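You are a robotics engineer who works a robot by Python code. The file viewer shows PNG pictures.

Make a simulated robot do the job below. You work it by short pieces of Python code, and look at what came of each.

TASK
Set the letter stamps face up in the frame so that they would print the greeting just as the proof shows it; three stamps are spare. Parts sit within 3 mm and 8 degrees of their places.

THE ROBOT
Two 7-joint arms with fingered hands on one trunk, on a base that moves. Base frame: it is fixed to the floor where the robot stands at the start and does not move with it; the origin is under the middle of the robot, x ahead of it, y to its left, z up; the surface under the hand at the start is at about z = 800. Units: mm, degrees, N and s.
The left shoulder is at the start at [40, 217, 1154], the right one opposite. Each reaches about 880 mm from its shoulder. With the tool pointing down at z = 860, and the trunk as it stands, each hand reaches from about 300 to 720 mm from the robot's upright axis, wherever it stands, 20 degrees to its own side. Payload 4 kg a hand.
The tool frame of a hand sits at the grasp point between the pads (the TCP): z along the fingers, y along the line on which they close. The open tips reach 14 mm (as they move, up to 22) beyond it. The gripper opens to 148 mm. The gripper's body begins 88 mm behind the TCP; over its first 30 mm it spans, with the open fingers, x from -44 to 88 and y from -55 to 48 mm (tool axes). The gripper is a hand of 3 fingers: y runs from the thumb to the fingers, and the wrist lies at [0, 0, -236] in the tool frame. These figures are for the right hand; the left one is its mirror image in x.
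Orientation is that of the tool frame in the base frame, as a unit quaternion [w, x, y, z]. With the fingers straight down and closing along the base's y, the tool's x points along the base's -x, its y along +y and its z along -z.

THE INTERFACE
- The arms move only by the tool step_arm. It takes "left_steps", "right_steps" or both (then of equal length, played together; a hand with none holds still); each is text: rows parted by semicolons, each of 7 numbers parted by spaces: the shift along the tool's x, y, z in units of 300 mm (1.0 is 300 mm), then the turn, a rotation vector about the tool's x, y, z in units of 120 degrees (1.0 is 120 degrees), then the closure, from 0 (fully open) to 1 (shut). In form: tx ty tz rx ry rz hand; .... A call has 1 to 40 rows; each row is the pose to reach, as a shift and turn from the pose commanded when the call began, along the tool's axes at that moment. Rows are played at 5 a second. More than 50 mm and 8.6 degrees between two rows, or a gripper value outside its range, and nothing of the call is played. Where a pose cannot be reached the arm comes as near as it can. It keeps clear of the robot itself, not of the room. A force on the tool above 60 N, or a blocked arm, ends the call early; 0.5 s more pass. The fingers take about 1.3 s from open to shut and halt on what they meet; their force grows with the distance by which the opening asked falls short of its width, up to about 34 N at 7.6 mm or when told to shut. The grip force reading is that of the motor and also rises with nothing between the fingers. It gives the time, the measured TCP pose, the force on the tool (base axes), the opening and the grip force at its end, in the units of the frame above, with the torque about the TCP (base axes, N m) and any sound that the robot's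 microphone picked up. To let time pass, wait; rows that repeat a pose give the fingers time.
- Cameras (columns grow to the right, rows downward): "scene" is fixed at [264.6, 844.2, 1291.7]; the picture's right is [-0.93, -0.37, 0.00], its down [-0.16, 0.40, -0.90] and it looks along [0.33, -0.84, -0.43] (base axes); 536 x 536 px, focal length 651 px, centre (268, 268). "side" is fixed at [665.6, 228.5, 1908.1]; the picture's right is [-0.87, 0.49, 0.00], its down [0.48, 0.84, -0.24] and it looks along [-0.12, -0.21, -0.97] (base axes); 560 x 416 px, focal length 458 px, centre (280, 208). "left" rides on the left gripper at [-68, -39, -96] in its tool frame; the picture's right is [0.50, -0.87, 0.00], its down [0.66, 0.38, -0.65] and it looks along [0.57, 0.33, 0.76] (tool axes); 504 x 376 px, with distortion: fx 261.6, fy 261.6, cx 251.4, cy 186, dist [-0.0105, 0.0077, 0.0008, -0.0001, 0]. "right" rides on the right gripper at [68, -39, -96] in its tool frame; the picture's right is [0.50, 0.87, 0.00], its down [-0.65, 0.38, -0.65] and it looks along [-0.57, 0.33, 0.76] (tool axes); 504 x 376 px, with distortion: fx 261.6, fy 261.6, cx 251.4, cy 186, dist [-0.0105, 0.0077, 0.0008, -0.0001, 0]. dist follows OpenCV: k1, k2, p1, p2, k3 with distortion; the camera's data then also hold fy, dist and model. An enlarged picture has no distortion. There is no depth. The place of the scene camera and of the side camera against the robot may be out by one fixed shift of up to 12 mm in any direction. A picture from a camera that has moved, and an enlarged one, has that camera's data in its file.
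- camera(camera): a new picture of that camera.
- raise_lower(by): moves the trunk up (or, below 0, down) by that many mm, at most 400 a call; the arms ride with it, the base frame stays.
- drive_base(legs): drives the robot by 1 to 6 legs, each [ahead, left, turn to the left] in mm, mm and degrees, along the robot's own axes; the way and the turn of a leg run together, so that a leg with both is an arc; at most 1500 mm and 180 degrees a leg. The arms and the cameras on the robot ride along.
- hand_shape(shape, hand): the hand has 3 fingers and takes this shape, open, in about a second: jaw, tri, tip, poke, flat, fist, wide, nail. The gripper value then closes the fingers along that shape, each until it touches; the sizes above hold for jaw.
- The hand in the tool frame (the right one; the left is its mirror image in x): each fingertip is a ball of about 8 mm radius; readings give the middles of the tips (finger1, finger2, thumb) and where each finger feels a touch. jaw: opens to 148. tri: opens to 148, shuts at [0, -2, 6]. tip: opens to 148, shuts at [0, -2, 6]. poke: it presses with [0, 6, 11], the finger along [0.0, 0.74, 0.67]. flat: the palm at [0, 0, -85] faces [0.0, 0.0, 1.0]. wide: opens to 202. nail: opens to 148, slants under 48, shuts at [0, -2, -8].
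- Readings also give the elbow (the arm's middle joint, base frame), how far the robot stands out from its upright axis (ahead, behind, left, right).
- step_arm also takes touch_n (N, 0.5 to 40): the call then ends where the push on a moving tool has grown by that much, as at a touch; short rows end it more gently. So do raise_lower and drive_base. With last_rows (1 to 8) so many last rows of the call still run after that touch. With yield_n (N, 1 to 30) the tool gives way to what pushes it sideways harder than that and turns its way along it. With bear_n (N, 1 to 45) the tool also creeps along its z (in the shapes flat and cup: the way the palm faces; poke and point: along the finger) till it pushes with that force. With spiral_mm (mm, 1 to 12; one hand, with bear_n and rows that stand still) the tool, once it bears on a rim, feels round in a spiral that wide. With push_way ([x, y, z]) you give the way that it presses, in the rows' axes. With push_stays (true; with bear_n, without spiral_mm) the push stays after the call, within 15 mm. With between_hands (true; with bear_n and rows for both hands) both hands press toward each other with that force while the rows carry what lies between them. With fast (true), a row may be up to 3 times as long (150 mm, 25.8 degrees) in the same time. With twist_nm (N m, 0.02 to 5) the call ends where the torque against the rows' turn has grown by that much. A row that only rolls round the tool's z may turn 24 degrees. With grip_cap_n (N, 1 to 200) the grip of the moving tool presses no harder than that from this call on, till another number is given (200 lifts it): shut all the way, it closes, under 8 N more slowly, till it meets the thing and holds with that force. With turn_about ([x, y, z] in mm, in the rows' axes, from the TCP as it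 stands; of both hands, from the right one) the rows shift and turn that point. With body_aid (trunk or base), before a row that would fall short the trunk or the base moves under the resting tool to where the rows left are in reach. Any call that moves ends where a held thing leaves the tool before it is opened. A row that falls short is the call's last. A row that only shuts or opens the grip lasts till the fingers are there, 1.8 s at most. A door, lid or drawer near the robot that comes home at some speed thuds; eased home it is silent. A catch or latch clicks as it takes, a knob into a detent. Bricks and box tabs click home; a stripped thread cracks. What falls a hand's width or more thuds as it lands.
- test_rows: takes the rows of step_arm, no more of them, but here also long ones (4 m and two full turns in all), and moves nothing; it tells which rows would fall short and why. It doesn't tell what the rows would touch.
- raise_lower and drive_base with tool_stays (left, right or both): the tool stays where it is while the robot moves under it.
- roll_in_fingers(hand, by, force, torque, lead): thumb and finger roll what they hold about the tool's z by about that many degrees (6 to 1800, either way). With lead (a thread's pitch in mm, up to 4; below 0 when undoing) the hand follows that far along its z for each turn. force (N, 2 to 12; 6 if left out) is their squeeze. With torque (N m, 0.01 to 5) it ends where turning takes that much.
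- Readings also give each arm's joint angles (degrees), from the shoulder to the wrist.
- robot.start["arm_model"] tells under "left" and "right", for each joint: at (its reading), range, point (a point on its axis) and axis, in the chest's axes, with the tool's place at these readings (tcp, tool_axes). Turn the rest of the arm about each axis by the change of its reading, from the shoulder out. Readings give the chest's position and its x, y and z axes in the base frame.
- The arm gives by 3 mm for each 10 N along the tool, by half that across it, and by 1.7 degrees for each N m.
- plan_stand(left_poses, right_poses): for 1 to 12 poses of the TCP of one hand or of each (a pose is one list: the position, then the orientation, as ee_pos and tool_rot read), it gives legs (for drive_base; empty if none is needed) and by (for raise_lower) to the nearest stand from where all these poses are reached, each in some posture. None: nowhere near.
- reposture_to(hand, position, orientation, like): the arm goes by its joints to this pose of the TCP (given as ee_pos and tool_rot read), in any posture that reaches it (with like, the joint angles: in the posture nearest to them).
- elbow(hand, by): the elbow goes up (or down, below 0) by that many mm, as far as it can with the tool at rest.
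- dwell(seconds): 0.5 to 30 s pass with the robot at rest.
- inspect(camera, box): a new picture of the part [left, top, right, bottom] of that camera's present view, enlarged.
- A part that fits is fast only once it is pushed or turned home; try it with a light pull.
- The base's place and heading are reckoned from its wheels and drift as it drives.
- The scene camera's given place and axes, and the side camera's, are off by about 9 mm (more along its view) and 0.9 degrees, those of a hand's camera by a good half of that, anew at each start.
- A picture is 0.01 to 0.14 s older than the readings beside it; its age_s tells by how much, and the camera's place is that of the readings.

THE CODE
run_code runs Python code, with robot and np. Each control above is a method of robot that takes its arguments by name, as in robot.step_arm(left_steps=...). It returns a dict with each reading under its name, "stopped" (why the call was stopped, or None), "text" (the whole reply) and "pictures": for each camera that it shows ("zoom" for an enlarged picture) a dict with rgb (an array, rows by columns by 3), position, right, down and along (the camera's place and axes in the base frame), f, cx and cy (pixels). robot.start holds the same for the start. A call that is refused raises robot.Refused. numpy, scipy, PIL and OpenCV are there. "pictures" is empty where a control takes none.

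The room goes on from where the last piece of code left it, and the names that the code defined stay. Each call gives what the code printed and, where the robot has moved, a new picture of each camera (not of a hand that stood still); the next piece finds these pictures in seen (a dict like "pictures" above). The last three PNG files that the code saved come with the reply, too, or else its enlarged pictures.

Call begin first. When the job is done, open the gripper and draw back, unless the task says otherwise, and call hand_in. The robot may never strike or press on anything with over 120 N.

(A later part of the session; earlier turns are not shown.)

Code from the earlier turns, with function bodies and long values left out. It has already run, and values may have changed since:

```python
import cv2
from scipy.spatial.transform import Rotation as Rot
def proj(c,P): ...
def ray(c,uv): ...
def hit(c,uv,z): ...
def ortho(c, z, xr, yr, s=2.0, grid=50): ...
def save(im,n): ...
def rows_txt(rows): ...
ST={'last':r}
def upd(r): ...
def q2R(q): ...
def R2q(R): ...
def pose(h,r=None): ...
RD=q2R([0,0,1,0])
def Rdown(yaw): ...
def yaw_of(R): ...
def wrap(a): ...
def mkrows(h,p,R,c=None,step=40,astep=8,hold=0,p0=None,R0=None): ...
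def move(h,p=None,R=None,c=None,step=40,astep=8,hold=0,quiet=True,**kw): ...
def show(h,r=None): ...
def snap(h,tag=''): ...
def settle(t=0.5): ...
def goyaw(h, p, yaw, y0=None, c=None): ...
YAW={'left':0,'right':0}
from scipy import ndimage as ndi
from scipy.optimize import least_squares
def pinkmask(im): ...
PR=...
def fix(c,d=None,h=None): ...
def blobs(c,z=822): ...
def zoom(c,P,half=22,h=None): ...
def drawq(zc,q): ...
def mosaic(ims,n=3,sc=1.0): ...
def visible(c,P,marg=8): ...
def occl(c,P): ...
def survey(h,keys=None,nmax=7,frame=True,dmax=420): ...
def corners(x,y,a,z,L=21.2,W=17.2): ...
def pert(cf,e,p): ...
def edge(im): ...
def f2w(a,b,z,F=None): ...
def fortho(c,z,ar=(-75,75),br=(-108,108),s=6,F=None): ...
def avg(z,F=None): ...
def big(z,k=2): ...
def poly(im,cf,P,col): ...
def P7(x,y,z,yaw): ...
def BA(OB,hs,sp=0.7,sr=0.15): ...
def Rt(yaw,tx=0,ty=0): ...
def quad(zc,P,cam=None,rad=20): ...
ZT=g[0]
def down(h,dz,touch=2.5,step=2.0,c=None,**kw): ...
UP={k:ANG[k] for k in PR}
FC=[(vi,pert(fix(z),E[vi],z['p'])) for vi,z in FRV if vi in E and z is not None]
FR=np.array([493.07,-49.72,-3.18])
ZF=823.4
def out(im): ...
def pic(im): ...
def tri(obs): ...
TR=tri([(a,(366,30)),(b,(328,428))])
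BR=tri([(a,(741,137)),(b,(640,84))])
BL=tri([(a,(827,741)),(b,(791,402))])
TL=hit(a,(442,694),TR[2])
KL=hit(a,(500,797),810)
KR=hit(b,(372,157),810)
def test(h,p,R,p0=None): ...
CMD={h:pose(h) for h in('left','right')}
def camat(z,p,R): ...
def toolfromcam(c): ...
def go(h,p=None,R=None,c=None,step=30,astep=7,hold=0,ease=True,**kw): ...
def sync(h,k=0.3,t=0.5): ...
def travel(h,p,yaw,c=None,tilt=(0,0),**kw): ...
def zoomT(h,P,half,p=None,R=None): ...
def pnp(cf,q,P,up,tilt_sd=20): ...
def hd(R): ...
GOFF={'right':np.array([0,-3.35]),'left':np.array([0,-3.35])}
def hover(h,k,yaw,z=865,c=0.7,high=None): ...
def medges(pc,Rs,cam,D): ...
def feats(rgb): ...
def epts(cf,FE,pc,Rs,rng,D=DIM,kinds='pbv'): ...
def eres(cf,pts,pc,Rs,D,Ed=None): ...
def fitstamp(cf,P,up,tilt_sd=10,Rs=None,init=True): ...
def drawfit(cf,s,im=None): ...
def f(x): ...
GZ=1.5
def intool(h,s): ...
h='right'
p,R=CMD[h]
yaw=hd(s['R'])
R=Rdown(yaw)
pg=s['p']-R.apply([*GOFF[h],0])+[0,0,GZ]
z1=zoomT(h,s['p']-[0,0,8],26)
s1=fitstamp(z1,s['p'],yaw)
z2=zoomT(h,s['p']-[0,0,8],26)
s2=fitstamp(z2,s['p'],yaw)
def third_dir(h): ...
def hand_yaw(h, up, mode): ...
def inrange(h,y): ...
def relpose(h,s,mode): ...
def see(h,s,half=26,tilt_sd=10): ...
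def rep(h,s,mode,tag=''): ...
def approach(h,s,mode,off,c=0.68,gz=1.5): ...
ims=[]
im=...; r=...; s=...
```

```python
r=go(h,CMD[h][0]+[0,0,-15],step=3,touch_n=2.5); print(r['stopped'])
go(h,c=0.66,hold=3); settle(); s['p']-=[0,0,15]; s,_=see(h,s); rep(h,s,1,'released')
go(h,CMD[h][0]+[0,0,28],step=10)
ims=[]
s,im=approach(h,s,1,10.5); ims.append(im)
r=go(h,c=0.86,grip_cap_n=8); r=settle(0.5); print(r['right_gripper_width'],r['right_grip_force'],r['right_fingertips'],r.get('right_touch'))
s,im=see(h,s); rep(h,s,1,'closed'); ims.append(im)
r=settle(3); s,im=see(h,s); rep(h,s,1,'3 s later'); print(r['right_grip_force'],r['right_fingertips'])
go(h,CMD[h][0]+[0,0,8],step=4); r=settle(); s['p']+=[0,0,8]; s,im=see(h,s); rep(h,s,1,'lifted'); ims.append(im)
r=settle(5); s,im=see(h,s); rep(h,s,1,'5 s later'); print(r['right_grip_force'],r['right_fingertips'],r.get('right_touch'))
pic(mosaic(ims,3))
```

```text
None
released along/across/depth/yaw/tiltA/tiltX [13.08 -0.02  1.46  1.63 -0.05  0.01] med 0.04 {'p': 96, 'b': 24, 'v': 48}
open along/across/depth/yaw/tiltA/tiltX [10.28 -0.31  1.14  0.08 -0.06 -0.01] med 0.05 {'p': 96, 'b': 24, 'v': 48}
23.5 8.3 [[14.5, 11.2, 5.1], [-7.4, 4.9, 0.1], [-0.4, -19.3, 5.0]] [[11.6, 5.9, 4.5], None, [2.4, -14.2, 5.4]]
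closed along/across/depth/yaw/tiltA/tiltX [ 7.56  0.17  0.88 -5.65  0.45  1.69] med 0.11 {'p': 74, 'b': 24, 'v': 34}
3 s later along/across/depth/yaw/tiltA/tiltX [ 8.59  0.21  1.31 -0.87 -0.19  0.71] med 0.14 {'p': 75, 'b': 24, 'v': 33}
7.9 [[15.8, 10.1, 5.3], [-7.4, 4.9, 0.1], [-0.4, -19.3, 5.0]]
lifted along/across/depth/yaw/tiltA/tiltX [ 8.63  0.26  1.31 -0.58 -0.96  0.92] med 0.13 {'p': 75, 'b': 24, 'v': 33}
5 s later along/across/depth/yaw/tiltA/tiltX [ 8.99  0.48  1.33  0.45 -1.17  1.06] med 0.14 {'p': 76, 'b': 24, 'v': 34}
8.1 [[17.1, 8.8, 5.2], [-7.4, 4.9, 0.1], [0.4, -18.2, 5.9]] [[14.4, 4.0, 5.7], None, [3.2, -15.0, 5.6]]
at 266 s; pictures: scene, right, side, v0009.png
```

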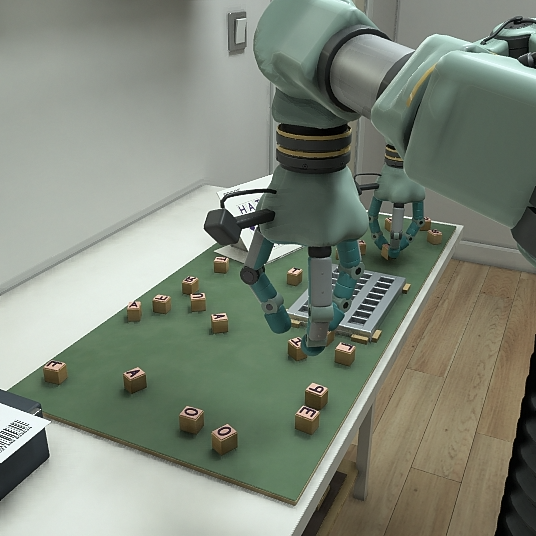

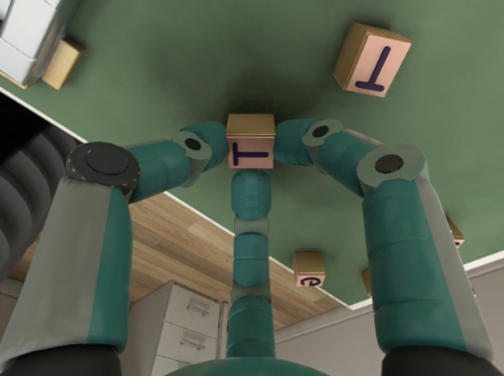

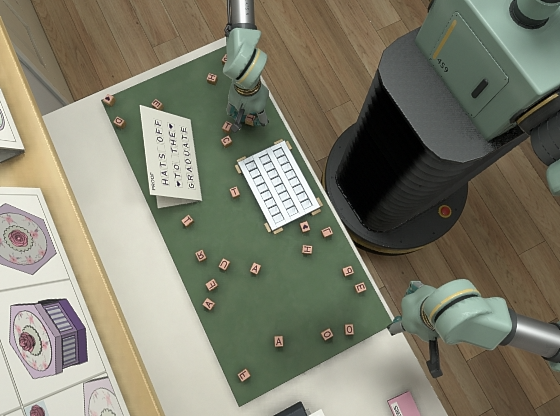

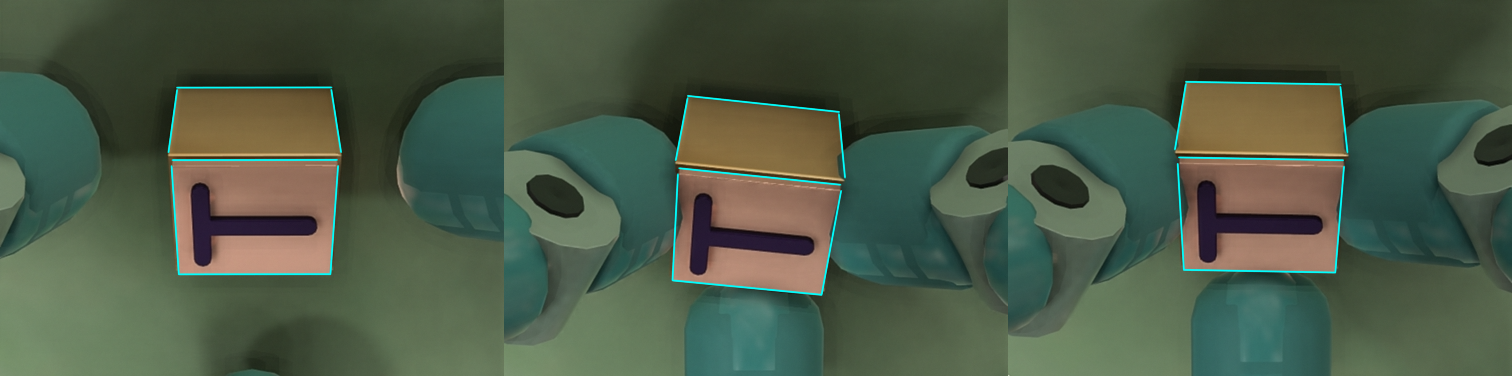

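```python
ROWA={0:39.,1:0.,2:-39.}
def pocket(row,j,z=None): return f2w(ROWA[row],-75.25+21.5*j,ZF if z is None else z)
SH=21.5
HELD={}
def sethold(h,s):
    p,R=CMD[h]; HELD[h]=(R.inv().apply(s['p']-p),R.inv()*s['R'])
def heldnow(h):
    p,R=CMD[h]; return dict(p=p+R.apply(HELD[h][0]),R=R*HELD[h][1])
def seeheld(h,half=24):
    s0=heldnow(h); z=zoomT(h,s0['p']-[0,0,6],half); s=fitstamp(z,s0['p'],hd(s0['R']),10,Rs=s0['R'],init=False)
    if s is None or s['med']>0.5 or s['n']['p']<50: s=fitstamp(z,s0['p'],hd(s0['R']),10)
    if s is None: raise RuntimeError('held stamp not seen')
    sethold(h,s); return s,drawfit(z,s)
def toolfor(h,bottom,up,level=1.0):
    """tool pose that puts the held stamp upright with its bottom centre at this place"""
    t,Rr=HELD[h]; Rs=Rot.from_euler('z',up,degrees=True); R=Rs*Rr.inv()
    if level<1:
        Ru=Rdown(yaw_of(R)); R=Rot.from_rotvec(level*(R*Ru.inv()).as_rotvec())*Ru
    return np.array(bottom)-R.apply(t+Rr.apply([0,0,-SH])),R
def framepts(cf,rng,F=None):
    im=cv2.GaussianBlur(cf['rgb'].astype(np.float32),(0,0),0.6)+2; H,W=im.shape[:2]; gray=im.mean(-1)
    rg=im[...,0]/im[...,1]; rb=im[...,0]/im[...,2]; g0=(0.99,1.04) if cf['h']=='right' else (0.95,0.91)
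    bad=((abs(rg-g0[0])>0.075)|(abs(rb-g0[1])>0.14)).astype(np.float32); bad=cv2.GaussianBlur(bad,(0,0),1.0)
    F=FR if F is None else F; t=np.radians(F[2]); ea=np.array([np.cos(t),np.sin(t),0]); eb=np.array([-np.sin(t),np.cos(t),0]); cam_a=(cf['position']-[F[0],F[1],0])@ea
    ds=np.arange(-rng-1.2,rng+1.2,0.06); out=[]; segs=[]
    for a in(-39,0,39):
        for j in range(-3,4):
            for da in(-8,-4,0,4,8): segs.append((f2w(a+da,21.5*j,ZF+0.35),eb,ea,'r'))
        if abs(a-cam_a)>25:
            sg=np.sign(a-cam_a)
            for j in range(8):
                for db in(-6,-2,2,6): segs.append((f2w(a+sg*12.15,-75.25+21.5*j+db,ZF),ea*sg,eb,'e'))
        else:
            for sg in(1,-1):
                if sg*(a+sg*12-cam_a)>6:
                    for j in range(8):
                        for db in(-6,-2,2,6): segs.append((f2w(a+sg*12.15,-75.25+21.5*j+db,ZF),ea*sg,eb,'e'))
    for P,n,t,k in segs:
        u0=proj(cf,P)
        if not(3<u0[0]<W-3 and 3<u0[1]<H-3): continue
        U=proj(cf,P+ds[None,:,None]*n+np.linspace(-1.5,1.5,7)[:,None,None]*t)
        if U.min()<1 or U[...,0].max()>W-1 or U[...,1].max()>H-1: continue
        co=[U[...,1]-.5,U[...,0]-.5]
        if ndi.map_coordinates(bad,co,order=1).mean()>0.08: continue
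        pr=np.log(ndi.map_coordinates(gray,co,order=1).mean(0))
        if k=='r': g=-ndi.gaussian_filter1d(pr,0.3/0.06,order=2,mode='nearest')*25
        else: g=ndi.gaussian_filter1d(pr,0.25/0.06,order=1,mode='nearest')*4.2
        j=np.argmax(g[20:-20])+20
        if g[j]<0.03 or j in(20,len(g)-21): continue
        d=ds[j]+0.06*0.5*(g[j-1]-g[j+1])/(g[j-1]-2*g[j]+g[j+1])
        out.append((P,n,proj(cf,P+d*n),k,g[j]))
    return out
def fitframe(cf,p,sp=(2,2,1.0),sr=(0.2,0.2,0.3)):
    """correction of the tool pose (shift, turn about p) that lays the frame model on the picture"""
    x=np.zeros(6)
    for rng in(3.5,1.5,0.7):
        pts=framepts(pert(cf,x,p),rng)
        if len(pts)<12: return None
        P=np.array([a[0] for a in pts]); N=np.array([a[1] for a in pts]); U=np.array([a[2] for a in pts])
        def f(x):
            c=pert(cf,x,p); d=ray(c,U); Q=c['position']+d*((P[:,2]-c['position'][2])/d[:,2])[:,None]
            return np.r_[((Q-P)*N).sum(1)/0.25,x[:3]/sp,x[3:]/sr]
        if rng>3:
            e=f(x)[:len(pts)]*.25; t=np.radians(FR[2]); best=[]
            for ax in(np.array([np.cos(t),np.sin(t),0]),np.array([-np.sin(t),np.cos(t),0])):
                sg=N@ax; m=abs(sg)>.9
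                if m.sum()<4: return None
                v=e[m]*sg[m]; w=np.array([a[4] for a in pts])[m]; sc=[(w*(abs(v-a)<0.4)).sum() for a in v]; x[:3]-=ax*np.median(v[abs(v-v[np.argmax(sc)])<0.4])
        else: x=least_squares(f,x,loss='cauchy',max_nfev=20).x
    e=f(x)[:len(pts)]*.25; kk=np.array([a[3] for a in pts])
    return dict(x=x,pts=pts,e=e,n={k:int(((kk==k)&(abs(e)<0.3)).sum()) for k in're'},tot=len(pts),med=float(np.median(abs(e))),cf=pert(cf,x,p))
def drawframe(ff,k=1):
    cf=big(ff['cf'],k) if k!=1 else ff['cf']; im=cf['rgb'].copy()
    for a,e in zip(ff['pts'],ff['e']): cv2.circle(im,tuple(int(v*16) for v in a[2]*k-.5),24,(0,255,0) if abs(e)<0.3 else (255,0,0),-1,cv2.LINE_AA,4)
    return im
for vi,c in FC:
    ff=fitframe(c,hit(c,[252,188],ZF)); print(vi,ff and (ff['x'].round(2),ff['n'],ff['tot'],round(ff['med'],2)))
sethold(h,s); go(h,CMD[h][0]+[0,0,40],step=15)
p,R=toolfor(h,pocket(0,2,ZF+30),FR[2],0); travel(h,p,inrange(h,yaw_of(R)))
s,im1=seeheld(h); rep(h,s,1,'over')
p,R=toolfor(h,pocket(0,2,ZF+15),FR[2]); go(h,p,R,step=8); sync(h)
s,im1=seeheld(h); rep(h,s,1,'over')
z=zoomT(h,pocket(0,2),55); ff=fitframe(z,CMD[h][0]); print(ff['x'],ff['n'],ff['tot'],ff['med'],'cam-cmd',z['raw'][0]-CMD[h][0])
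pic(drawframe(ff,2))
```

```text
10 (array([-0.47,  0.22,  0.46, -0.47, -0.23,  0.1 ]), {'r': 78, 'e': 61}, 144, 0.04)
10 (array([-0.6 ,  0.38,  1.13,  0.04, -0.02,  0.  ]), {'r': 65, 'e': 53}, 120, 0.03)
12 (array([-0.76,  0.11,  0.56, -0.54, -0.69,  0.12]), {'r': 69, 'e': 41}, 126, 0.06)
12 (array([ 0.35,  0.08,  0.94,  0.37, -0.01,  0.1 ]), {'r': 56, 'e': 39}, 95, 0.02)
13 (array([-0.84,  0.24,  0.57,  0.05,  0.07, -0.01]), {'r': 87, 'e': 76}, 164, 0.04)
13 (array([-0.72,  0.34,  0.6 ,  0.14,  0.1 , -0.03]), {'r': 73, 'e': 67}, 140, 0.02)
14 (array([-0.82,  0.16,  0.85,  0.02, -0.05,  0.05]), {'r': 53, 'e': 51}, 105, 0.02)
15 (array([-0.83, -0.25,  1.57, -0.05, -0.16,  0.04]), {'r': 38, 'e': 36}, 74, 0.07)
16 (array([-0.87, -0.66,  1.21, -0.14,  0.13,  0.15]), {'r': 76, 'e': 66}, 142, 0.03)
16 (array([-0.65, -0.57,  1.39, -0.18, -0.04,  0.02]), {'r': 82, 'e': 71}, 153, 0.04)
17 (array([-0.83, -0.54,  1.46, -0.39,  0.02,  0.04]), {'r': 59, 'e': 43}, 104, 0.04)
17 (array([-0.85, -0.51,  1.51, -0.5 , -0.1 , -0.03]), {'r': 51, 'e': 44}, 97, 0.03)
18 (array([-0.38, -0.23,  0.82, -0.16,  0.04,  0.09]), {'r': 54, 'e': 47}, 107, 0.02)
21 (array([-0.82,  0.63,  0.53,  0.05,  0.07, -0.03]), {'r': 67, 'e': 49}, 124, 0.07)
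21 (array([-0.75,  0.9 ,  0.64,  0.1 ,  0.1 , -0.07]), {'r': 48, 'e': 30}, 79, 0.06)
22 (array([-0.7 , -1.35,  0.  , -0.17, -0.12,  0.12]), {'r': 58, 'e': 62}, 121, 0.05)
22 (array([-0.51, -1.38,  0.17, -0.16, -0.11,  0.1 ]), {'r': 63, 'e': 50}, 113, 0.04)
23 (array([-0.61,  2.02,  2.47,  0.41, -0.03,  0.01]), {'r': 87, 'e': 54}, 155, 0.06)
23 (array([-0.52,  1.06,  2.36,  0.31, -0.04,  0.04]), {'r': 83, 'e': 49}, 139, 0.04)
25 (array([-0.7 ,  0.12,  0.56, -0.14, -0.28,  0.3 ]), {'r': 86, 'e': 68}, 160, 0.03)
25 (array([-0.2 ,  0.04,  0.64, -0.13, -0.27,  0.37]), {'r': 73, 'e': 55}, 138, 0.05)
over along/across/depth/yaw/tiltA/tiltX [ 8.81  0.7   1.27 -1.07 -0.93  1.9 ] med 0.29 {'p': 59, 'b': 24, 'v': 35}
over along/across/depth/yaw/tiltA/tiltX [ 8.83  0.7   1.27 -1.03 -0.83  1.89] med 0.10 {'p': 60, 'b': 24, 'v': 35}
[-1.33  0.18  0.98 -0.28 -0.01  0.13] {'r': 32, 'e': 27} 63 0.06262131771293111 cam-cmd [ 0.29  0.32 -0.82]
at 275 s; pictures: scene, right, side, v0010.png
```

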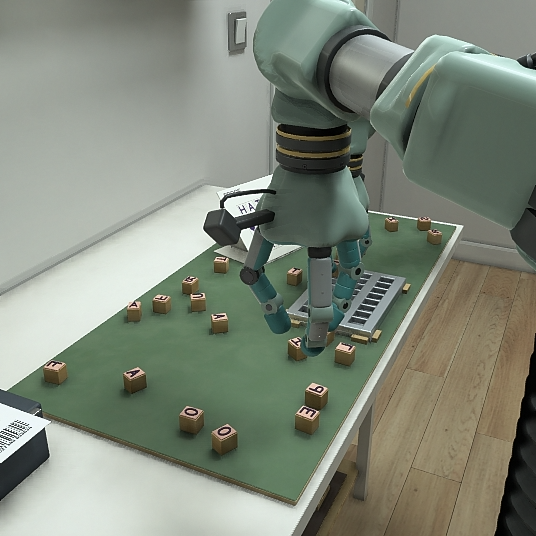

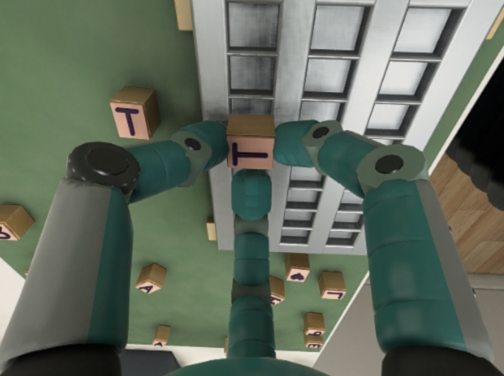

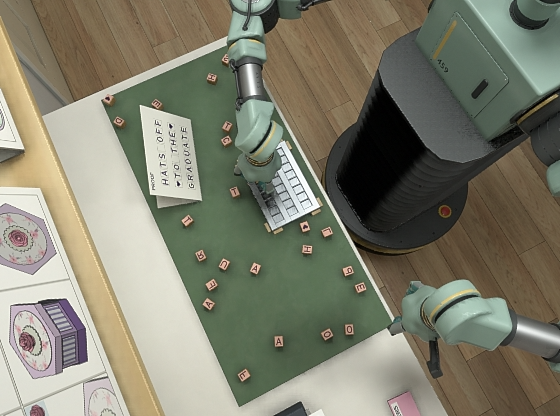

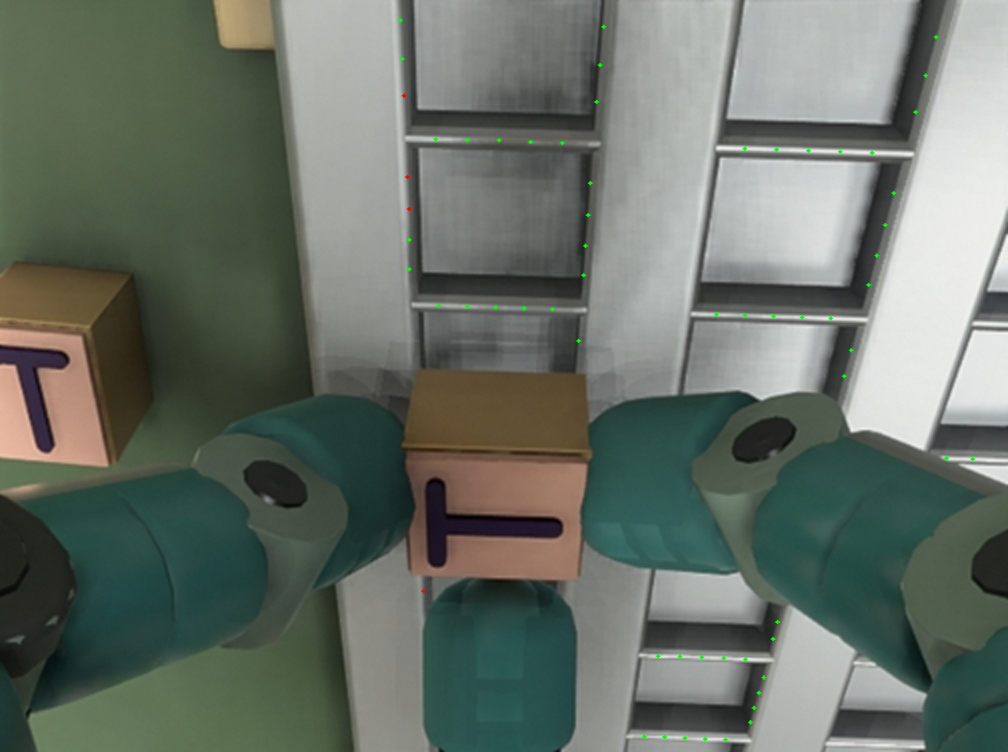

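```python
FR=np.array([493.75,-49.72,-3.18]); ZF=822.7
def locate(h,row,j,half=55):
    z=zoomT(h,pocket(row,j),half); p,R=CMD[h]; ff=fitframe(z,p)
    if ff is None or min(ff['n'].values())<6 or ff['med']>0.2:
        if ff: print('weak',ff['x'],ff['n'],ff['tot'],ff['med']); pic(drawframe(ff,2))
        raise RuntimeError('frame not located')
    x=ff['x']; CMD[h]=(p+x[:3],Rot.from_rotvec(np.radians(x[3:])*[0.5,0.5,1])*R); return ff
def offs(h,row,j):
    s=heldnow(h); b=s['p']+s['R'].apply([0,0,-SH]); d=Rot.from_euler('z',-FR[2],degrees=True).apply(b-pocket(row,j)); n=s['R'].apply([0,0,1])
    return np.r_[d,wrap(2*(hd(s['R'])-FR[2]))/2,n[:2]*57.3]
def upof(h):
    a=hd(heldnow(h)['R']); return FR[2] if abs(wrap(a-FR[2]))<90 else FR[2]+180
ff=locate(h,0,2); print(ff['x'],offs(h,0,2))
for zb in(6,3):
    p,R=toolfor(h,pocket(0,2,ZF+zb),upof(h)); go(h,p,R,step=4); settle()
    s,im1=seeheld(h); rep(h,s,1); ff=locate(h,0,2); print(ff['x'],ff['n'],'off a,b,z,yaw,tilts',offs(h,0,2))
z=zoomT(h,pocket(0,2,ZF+10),24); cf=big(z); im=drawfit(cf,heldnow(h)); poly(im,cf,corners(*pocket(0,2)[:2],FR[2],ZF,24,20),(255,255,0)); pic(im)
```

```text
[-0.63  0.16  0.43 -0.33 -0.03  0.13] [-1.33  0.32 15.96  0.18 -0.03  0.08]
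 along/across/depth/yaw/tiltA/tiltX [ 8.72  0.66  1.43 -1.   -0.79  1.8 ] med 0.14 {'p': 74, 'b': 19, 'v': 29}
[-0.17 -0.11 -0.45 -0.19 -0.04  0.18] {'r': 37, 'e': 28} off a,b,z,yaw,tilts [-0.13 -0.03  5.41  0.21 -0.1   0.06]
 along/across/depth/yaw/tiltA/tiltX [ 9.28  0.72  1.35  0.95 -1.34  2.15] med 0.14 {'p': 77, 'b': 24, 'v': 27}
[ 0.4  -0.03 -0.49  0.03  0.05 -0.2 ] {'r': 37, 'e': 29} off a,b,z,yaw,tilts [ 0.3  -0.77  2.58  1.73  0.4   0.51]
at 278 s; pictures: scene, right, side, v0011.png
```

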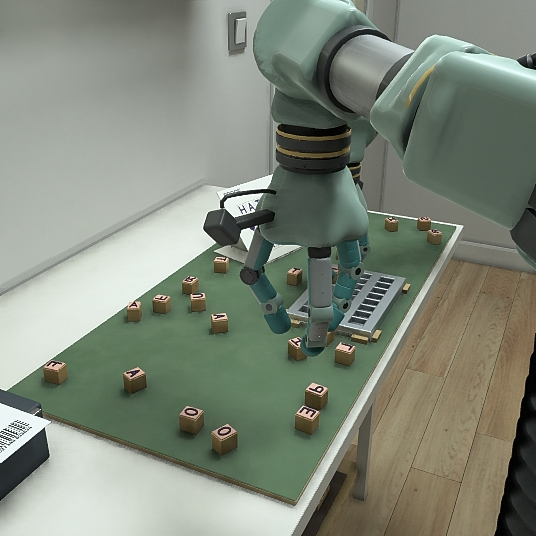

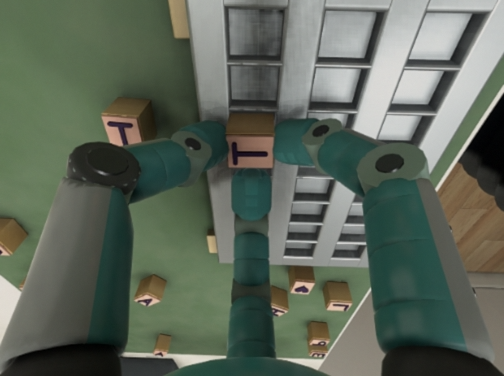

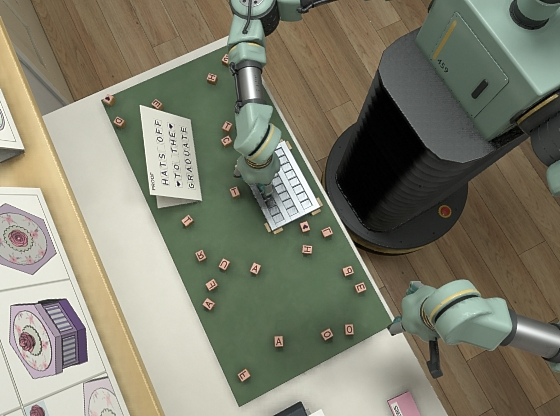

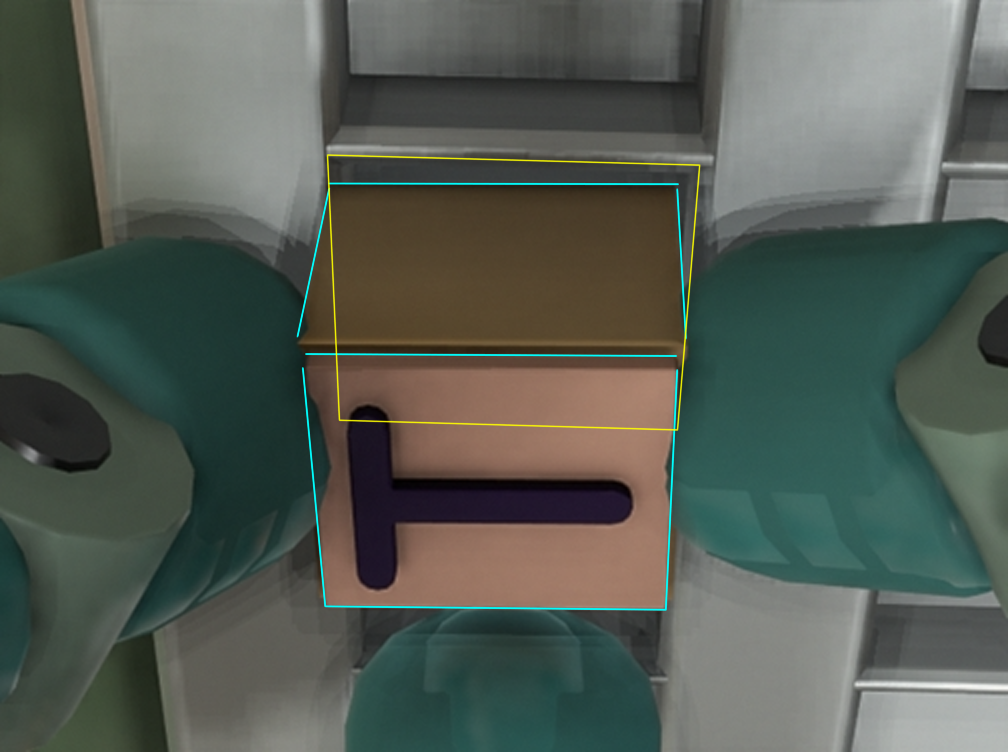

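```python
p,R=CMD[h]; o=offs(h,0,2); dp=-Rot.from_euler('z',FR[2],degrees=True).apply([o[0],o[1]*0.6,0])
go(h,p+dp,R,hold=1); settle(); s,im1=seeheld(h); o=offs(h,0,2); print(o)
p,R=CMD[h]; r=go(h,p+[0,0,-5-o[2]],R,step=1.5,touch_n=2.5); print(r['stopped']); r=settle(); print(r[h+'_mean force'])
s,im2=seeheld(h); rep(h,s,1); print(offs(h,0,2))
```

```text
[ 0.14 -0.21  2.47  1.57  0.    0.43]
None
[-0.47, -0.44, 0.39]
 along/across/depth/yaw/tiltA/tiltX [ 7.76  0.38  2.99  0.15 -0.59  1.72] med 0.26 {'p': 72, 'b': 21, 'v': 15}
[-0.15  1.51 -6.51  0.96 -0.06 -0.22]
at 281 s; pictures: scene, right, side, 562_zoom.png, 565_zoom.png
```

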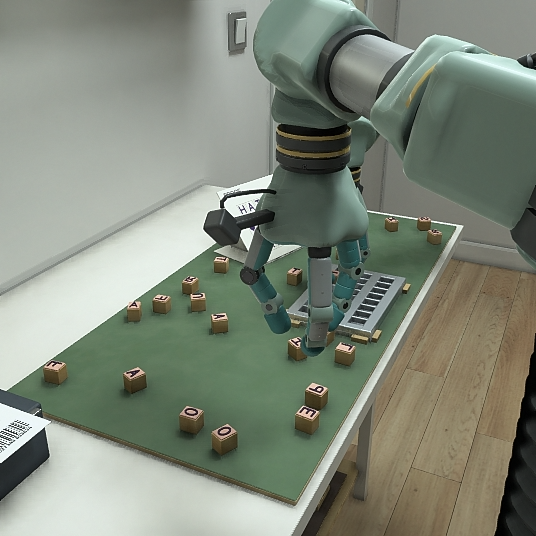

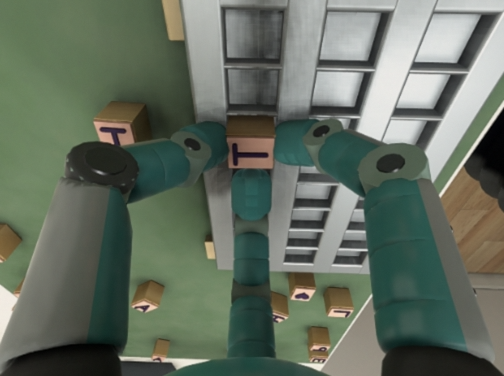

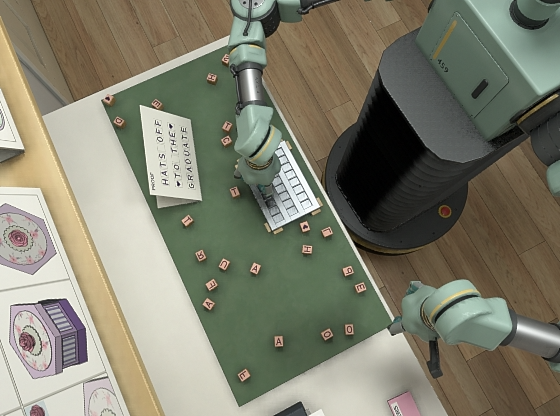

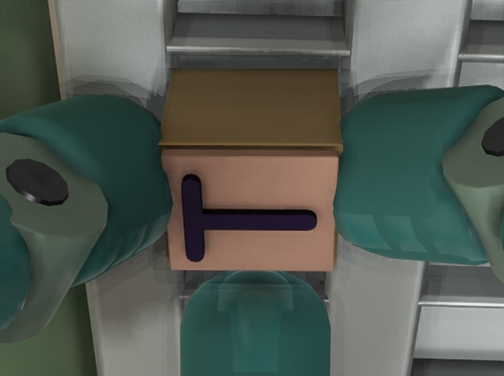

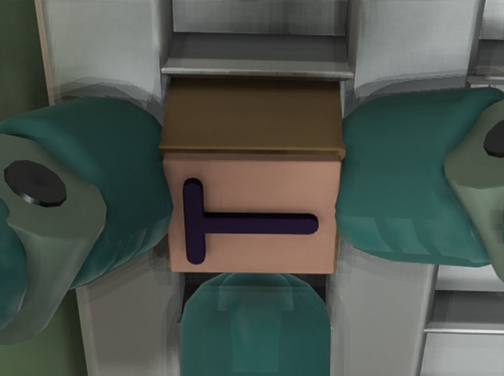

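```python
r=go(h,c=0.78,hold=3); r=settle(); print(r[h+'_fingertips'],r.get(h+'_touch'),r[h+'_mean force'])
go(h,CMD[h][0]+[0,0,28],step=6); settle()
ff=locate(h,0,2); P=pocket(0,2,ZF+12); z=zoomT(h,P,26); s=fitstamp(z,P,FR[2]); 
print(Rot.from_euler('z',-FR[2],degrees=True).apply(s['p']-pocket(0,2)),hd(s['R'])-FR[2],s['R'].apply([0,0,1])[:2]*57.3,s['med'],s['n'])
q=quad(z,P,cam=z); pc,Rs,rms=pnp(z,q,P,FR[2]); print(Rot.from_euler('z',-FR[2],degrees=True).apply(pc-pocket(0,2)),hd(Rs)-FR[2],Rs.apply([0,0,1])[:2]*57.3,rms)
pic(drawfit(big(z),s))
```

```text
[[20.9, 11.8, 4.4], [-21.9, 12.8, 6.6], [0.2, -24.6, 6.4]] None [-0.11, -0.54, -0.22]
[-0.23 -1.14 16.47] -0.5917655545450247 [-1.28  1.07] 0.35134759667321447 {'p': 76, 'b': 0, 'v': 30}
[-0.21 -0.64 15.52] 0.16258160596749693 [0.07 0.47] 0.10553728730472602
at 286 s; pictures: scene, right, side, v0012.png
```

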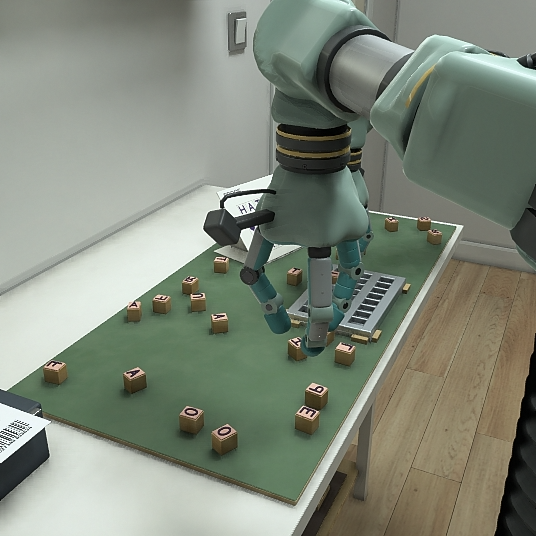

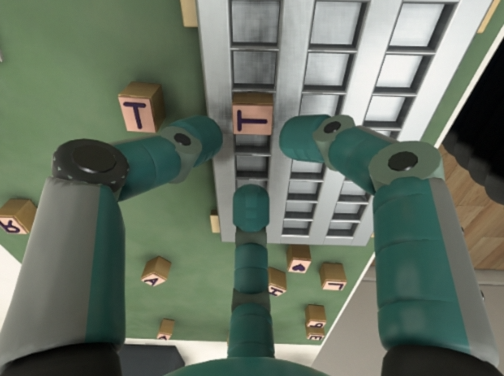

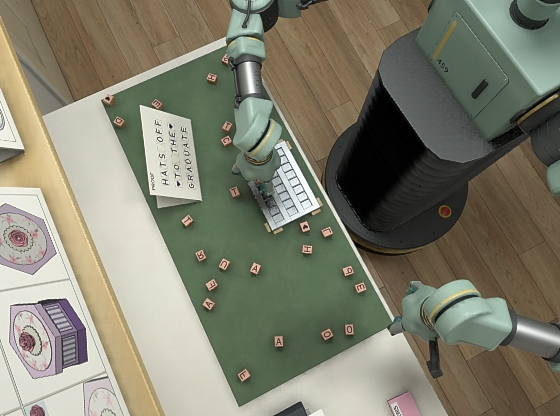

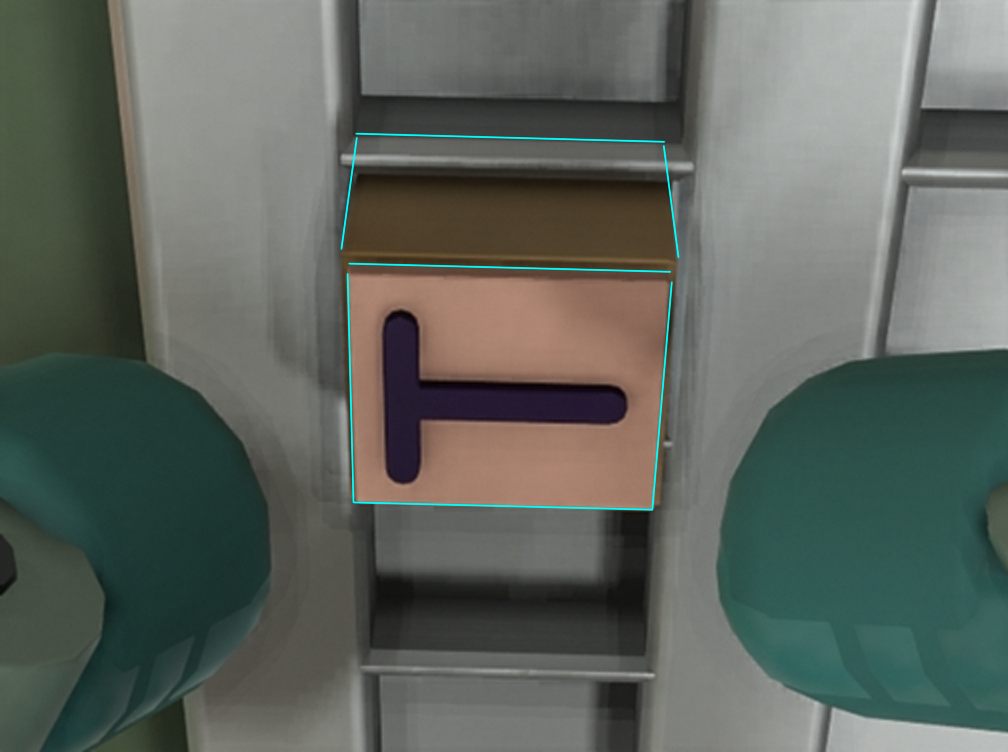

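```python
PLACED={(0,2):'T4'}; del PR['T4']
travel('right',[470,-250,960],60)
cs=snap('scene'); 
p=np.array([430,380,1100.]); v=p-fix(cs)['position']; az=np.degrees(np.arctan2(v[1],v[0]))
yaw=inrange('left',az+180); print(az,yaw)
travel('left',p,yaw)
ims=[]
for sh in('jaw','tri','tip'):
    upd(robot.hand_shape(shape=sh,hand='left')); go('left',c=0.82,hold=8); settle(1)
    z=zoom(snap('scene'),p+[0,0,40],80); cf=fix(z)
    e=CMD['left'][1].apply([0,1,0]); xs=np.arange(-70,70,.25); zs=np.arange(125,-30,-.25)
    uv=proj(cf,p+xs[None,:,None]*e+zs[:,None,None]*np.array([0,0,1])).astype(np.float32)-.5
    ims.append(cv2.remap(z['rgb'],uv[...,0],uv[...,1],cv2.INTER_CUBIC)); print(ST['last']['left_fingertips'])
pic(mosaic(ims,3,0.9))
upd(robot.hand_shape(shape='jaw',hand='left')); go('left',c=0.7,hold=4); travel('left',[430,350,1000],90)
```

```text
-70.86605225709441 109.1339477429056
[[-18.3, 10.0, 5.9], [17.9, 9.6, 6.9], [0.2, -20.4, 5.8]]
[[-17.8, 11.2, 6.2], [18.5, 10.8, 6.4], [0.5, -21.6, 6.0]]
[[-16.8, 10.7, 5.8], [17.8, 10.5, 6.3], [-0.6, -20.1, 6.6]]
at 316 s; pictures: scene, right, left, side, v0013.png
```

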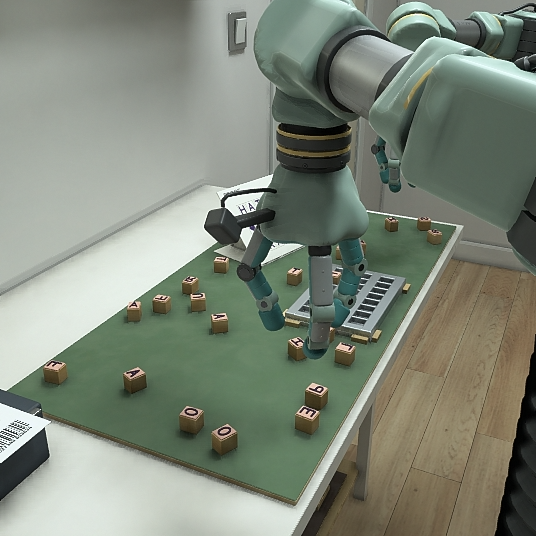

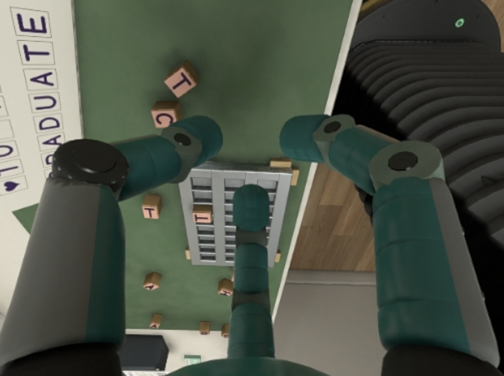

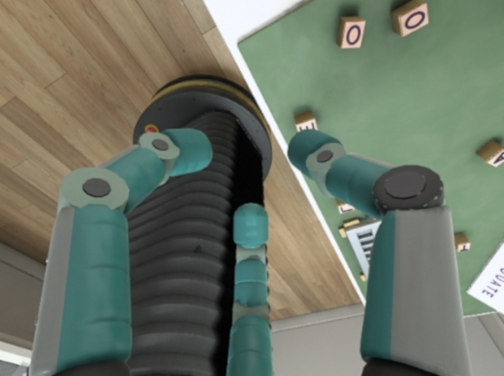

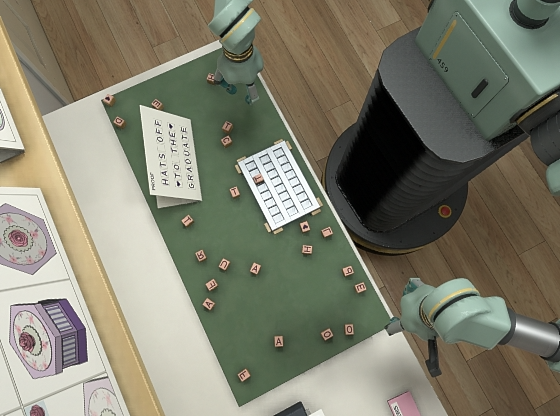

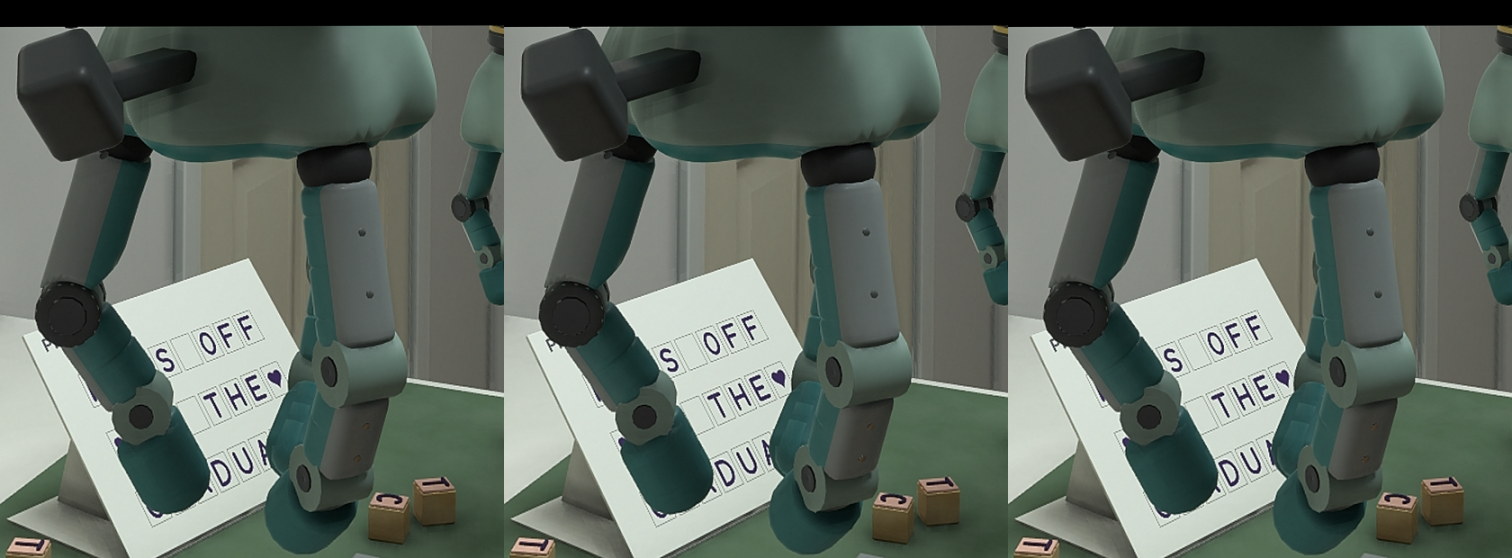

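```python
CARD=[BL,BR,TR,TL]; CARDB=[BL,BR,KR,KL]
def patch(Q,n=30):
    u=np.linspace(0,1,2*n)[:,None,None]; v=np.linspace(0,1,n)[None,:,None]
    return ((Q[0]*(1-u)+Q[1]*u)*(1-v)+(Q[3]*(1-u)+Q[2]*u)*v).reshape(-1,3)
CARDP=np.vstack([patch(CARD),patch(CARDB)])
def handpts(h,p,R,c):
    r=82.3-74.4*c; out=[]
    for d,thumb in(((0.866,0.5),0),((-0.866,0.5),0),((0,-1),1)):
        prof=np.array([(r,6),(r+(9 if thumb else 15),-12 if thumb else -9),(50+0.35*(r-20),-42),(37,-88),(37,-130)])
        for a,b in zip(prof[:-1],prof[1:]):
            for f in np.linspace(0,1,7):
                q=a+(b-a)*f; out.append((d[0]*q[0],d[1]*q[0],q[1],10 if q[1]>-20 else (12 if q[1]>-88 else 16)))
    for z in(-122,-150,-190,-230): out.append((0,0,z,44))
    sx=1 if h=='right' else -1
    out+=[(sx*71,-41,-104,22),(sx*50,-29,-112,10)]
    o=np.array(out); return p+R.apply(o[:,:3]),o[:,3]
def boxd(P,c,ang,half):
    q=Rot.from_euler('z',-ang,degrees=True).apply(P-c); return np.linalg.norm(np.maximum(abs(q)-half,0),axis=1)
def clearance(h,p,R,c,skip=(),held=False):
    P,rad=handpts(h,p,R,c)
    if held: P=np.vstack([P,p+R.apply(-third_dir(h)*9+[0,0,12])]); rad=np.r_[rad,18]
    d={}
    for k in PR:
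        if k not in skip: d[k]=(boxd(P,[*PR[k],819],UP[k],[11,9,11])-rad).min()
    for (row,j),k in PLACED.items():
        if k not in skip: d['in:'+k]=(boxd(P,pocket(row,j,827.5),FR[2],[11,9,11])-rad).min()
    d['frame']=(boxd(P,[*FR[:2],815.5],FR[2],[66,97.5,7.8])-rad).min()
    d['card']=(np.linalg.norm(P[:,None]-CARDP[None],axis=2).min(1)-rad).min()
    k=sorted(d,key=d.get); return [(a,round(float(d[a]),1)) for a in k[:3]]
def grasp_pose(h,k,mode,flip=0,off=10.5,gz=1.5):
    yaw=inrange(h,hand_yaw(h,UP[k]+flip,mode)); R=Rdown(yaw); return np.array([*PR[k],ZT+gz])+R.apply(third_dir(h))*off,R,yaw
for k in PR:
    if k in'PLC': continue
    for h in(['right'] if PR[k][1]<-100 else ['left'] if PR[k][1]>200 else ['right','left']):
        print(k,h,end=' ')
        for m in(0,1):
            p,R,y=grasp_pose(h,k,m); print('| m%d yaw %.0f'%(m,y),clearance(h,p,R,0.74,[k])[:2],end=' ')
        print()
```

```text
F1 left | m0 yaw 124 [('A1', 49.0), ('A3', 96.2)] | m1 yaw -56 [('A1', 47.9), ('A3', 117.4)] 
A1 left | m0 yaw 3 [('O1', 35.4), ('F1', 54.4)] | m1 yaw 183 [('F1', 49.9), ('O1', 79.4)] 
O1 left | m0 yaw 119 [('O2', 0.7), ('A1', 65.6)] | m1 yaw -61 [('O2', 10.7), ('A1', 52.4)] 
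O2 left | m0 yaw 182 [('O1', -9.2), ('E1', 36.6)] | m1 yaw 2 [('O1', 25.4), ('E1', 50.2)] 
E1 left | m0 yaw 111 [('P', -8.9), ('O2', 53.0)] | m1 yaw -69 [('P', 21.2), ('O2', 43.6)] 
H1 right | m0 yaw 204 [('V1', -6.7), ('L', 20.2)] | m1 yaw 24 [('L', 15.6), ('V1', 27.9)] 
H1 left | m0 yaw 84 [('V1', -6.7), ('L', 20.2)] | m1 yaw -96 [('L', 20.2), ('V1', 27.4)] 
V1 right | m0 yaw -40 [('frame', -5.2), ('H1', 10.1)] | m1 yaw 140 [('frame', -5.9), ('H1', 8.2)] 
V1 left | m0 yaw 200 [('frame', -5.2), ('H1', 13.2)] | m1 yaw 20 [('frame', -5.9), ('H1', 2.9)] 
A2 right | m0 yaw 96 [('U', 45.7), ('frame', 54.5)] | m1 yaw 276 [('U', 7.2), ('R', 56.8)] 
A2 left | m0 yaw -24 [('U', 43.4), ('F2', 52.2)] | m1 yaw 156 [('U', 7.2), ('frame', 55.2)] 
U right | m0 yaw 272 [('R', -3.6), ('F2', 5.0)] | m1 yaw 92 [('F2', 4.6), ('A2', 9.8)] 
U left | m0 yaw 152 [('R', -3.6), ('F2', 7.6)] | m1 yaw -28 [('F2', 1.1), ('A2', 9.8)] 
F2 right | m0 yaw 64 [('U', 2.3), ('A3', 6.3)] | m1 yaw 244 [('A3', 4.4), ('R', 5.0)] 
F2 left | m0 yaw -56 [('A3', 6.3), ('U', 7.6)] | m1 yaw 124 [('R', 5.0), ('A3', 5.3)] 
A3 right | m0 yaw 176 [('F2', -1.5), ('U', 26.0)] | m1 yaw -4 [('F2', 13.1), ('R', 60.6)] 
A3 left | m0 yaw 56 [('F2', -1.5), ('U', 26.0)] | m1 yaw 236 [('F2', 12.6), ('R', 57.2)] 
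R right | m0 yaw -33 [('U', 9.8), ('F2', 19.7)] | m1 yaw 147 [('U', 20.3), ('F2', 25.1)] 
R left | m0 yaw 207 [('U', 15.4), ('F2', 24.6)] | m1 yaw 27 [('F2', 20.3), ('U', 20.3)] 
T1 right | m0 yaw 72 [('card', 0.1), ('R', 23.3)] | m1 yaw 252 [('card', -9.2), ('R', 53.6)] 
T1 left | m0 yaw -48 [('card', 0.1), ('R', 23.3)] | m1 yaw 132 [('card', -9.2), ('R', 56.0)] 
T2 right | m0 yaw 143 [('frame', -7.7), ('in:T4', -7.2)] | m1 yaw -37 [('frame', 23.5), ('card', 35.4)] 
T2 left | m0 yaw 23 [('frame', -7.7), ('in:T4', -7.2)] | m1 yaw 203 [('frame', 20.9), ('card', 35.4)] 
T3 right | m0 yaw 93 [('C', 4.3), ('frame', 47.0)] | m1 yaw 273 [('C', -6.3), ('card', 47.7)] 
H2 right | m0 yaw 191 [('S', 1.2), ('G', 52.6)] | m1 yaw 11 [('S', 33.9), ('G', 35.1)] 
S right | m0 yaw 269 [('H2', 11.9), ('G', 45.4)] | m1 yaw 89 [('G', 0.1), ('H2', 19.1)] 
G right | m0 yaw 13 [('S', 20.3), ('H2', 52.1)] | m1 yaw 193 [('S', 20.8), ('H2', 34.8)] 
E2 right | m0 yaw 172 [('card', -5.0), ('V2', 63.4)] | m1 yaw -8 [('card', 7.8), ('D', 35.9)] 
D right | m0 yaw 181 [('V2', 30.6), ('card', 37.2)] | m1 yaw 1 [('V2', 20.5), ('card', 32.8)] 
V2 right | m0 yaw 272 [('D', 27.7), ('card', 38.3)] | m1 yaw 92 [('D', 21.7), ('E2', 52.8)]
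at 316 s; pictures: none, as the robot has not moved
```

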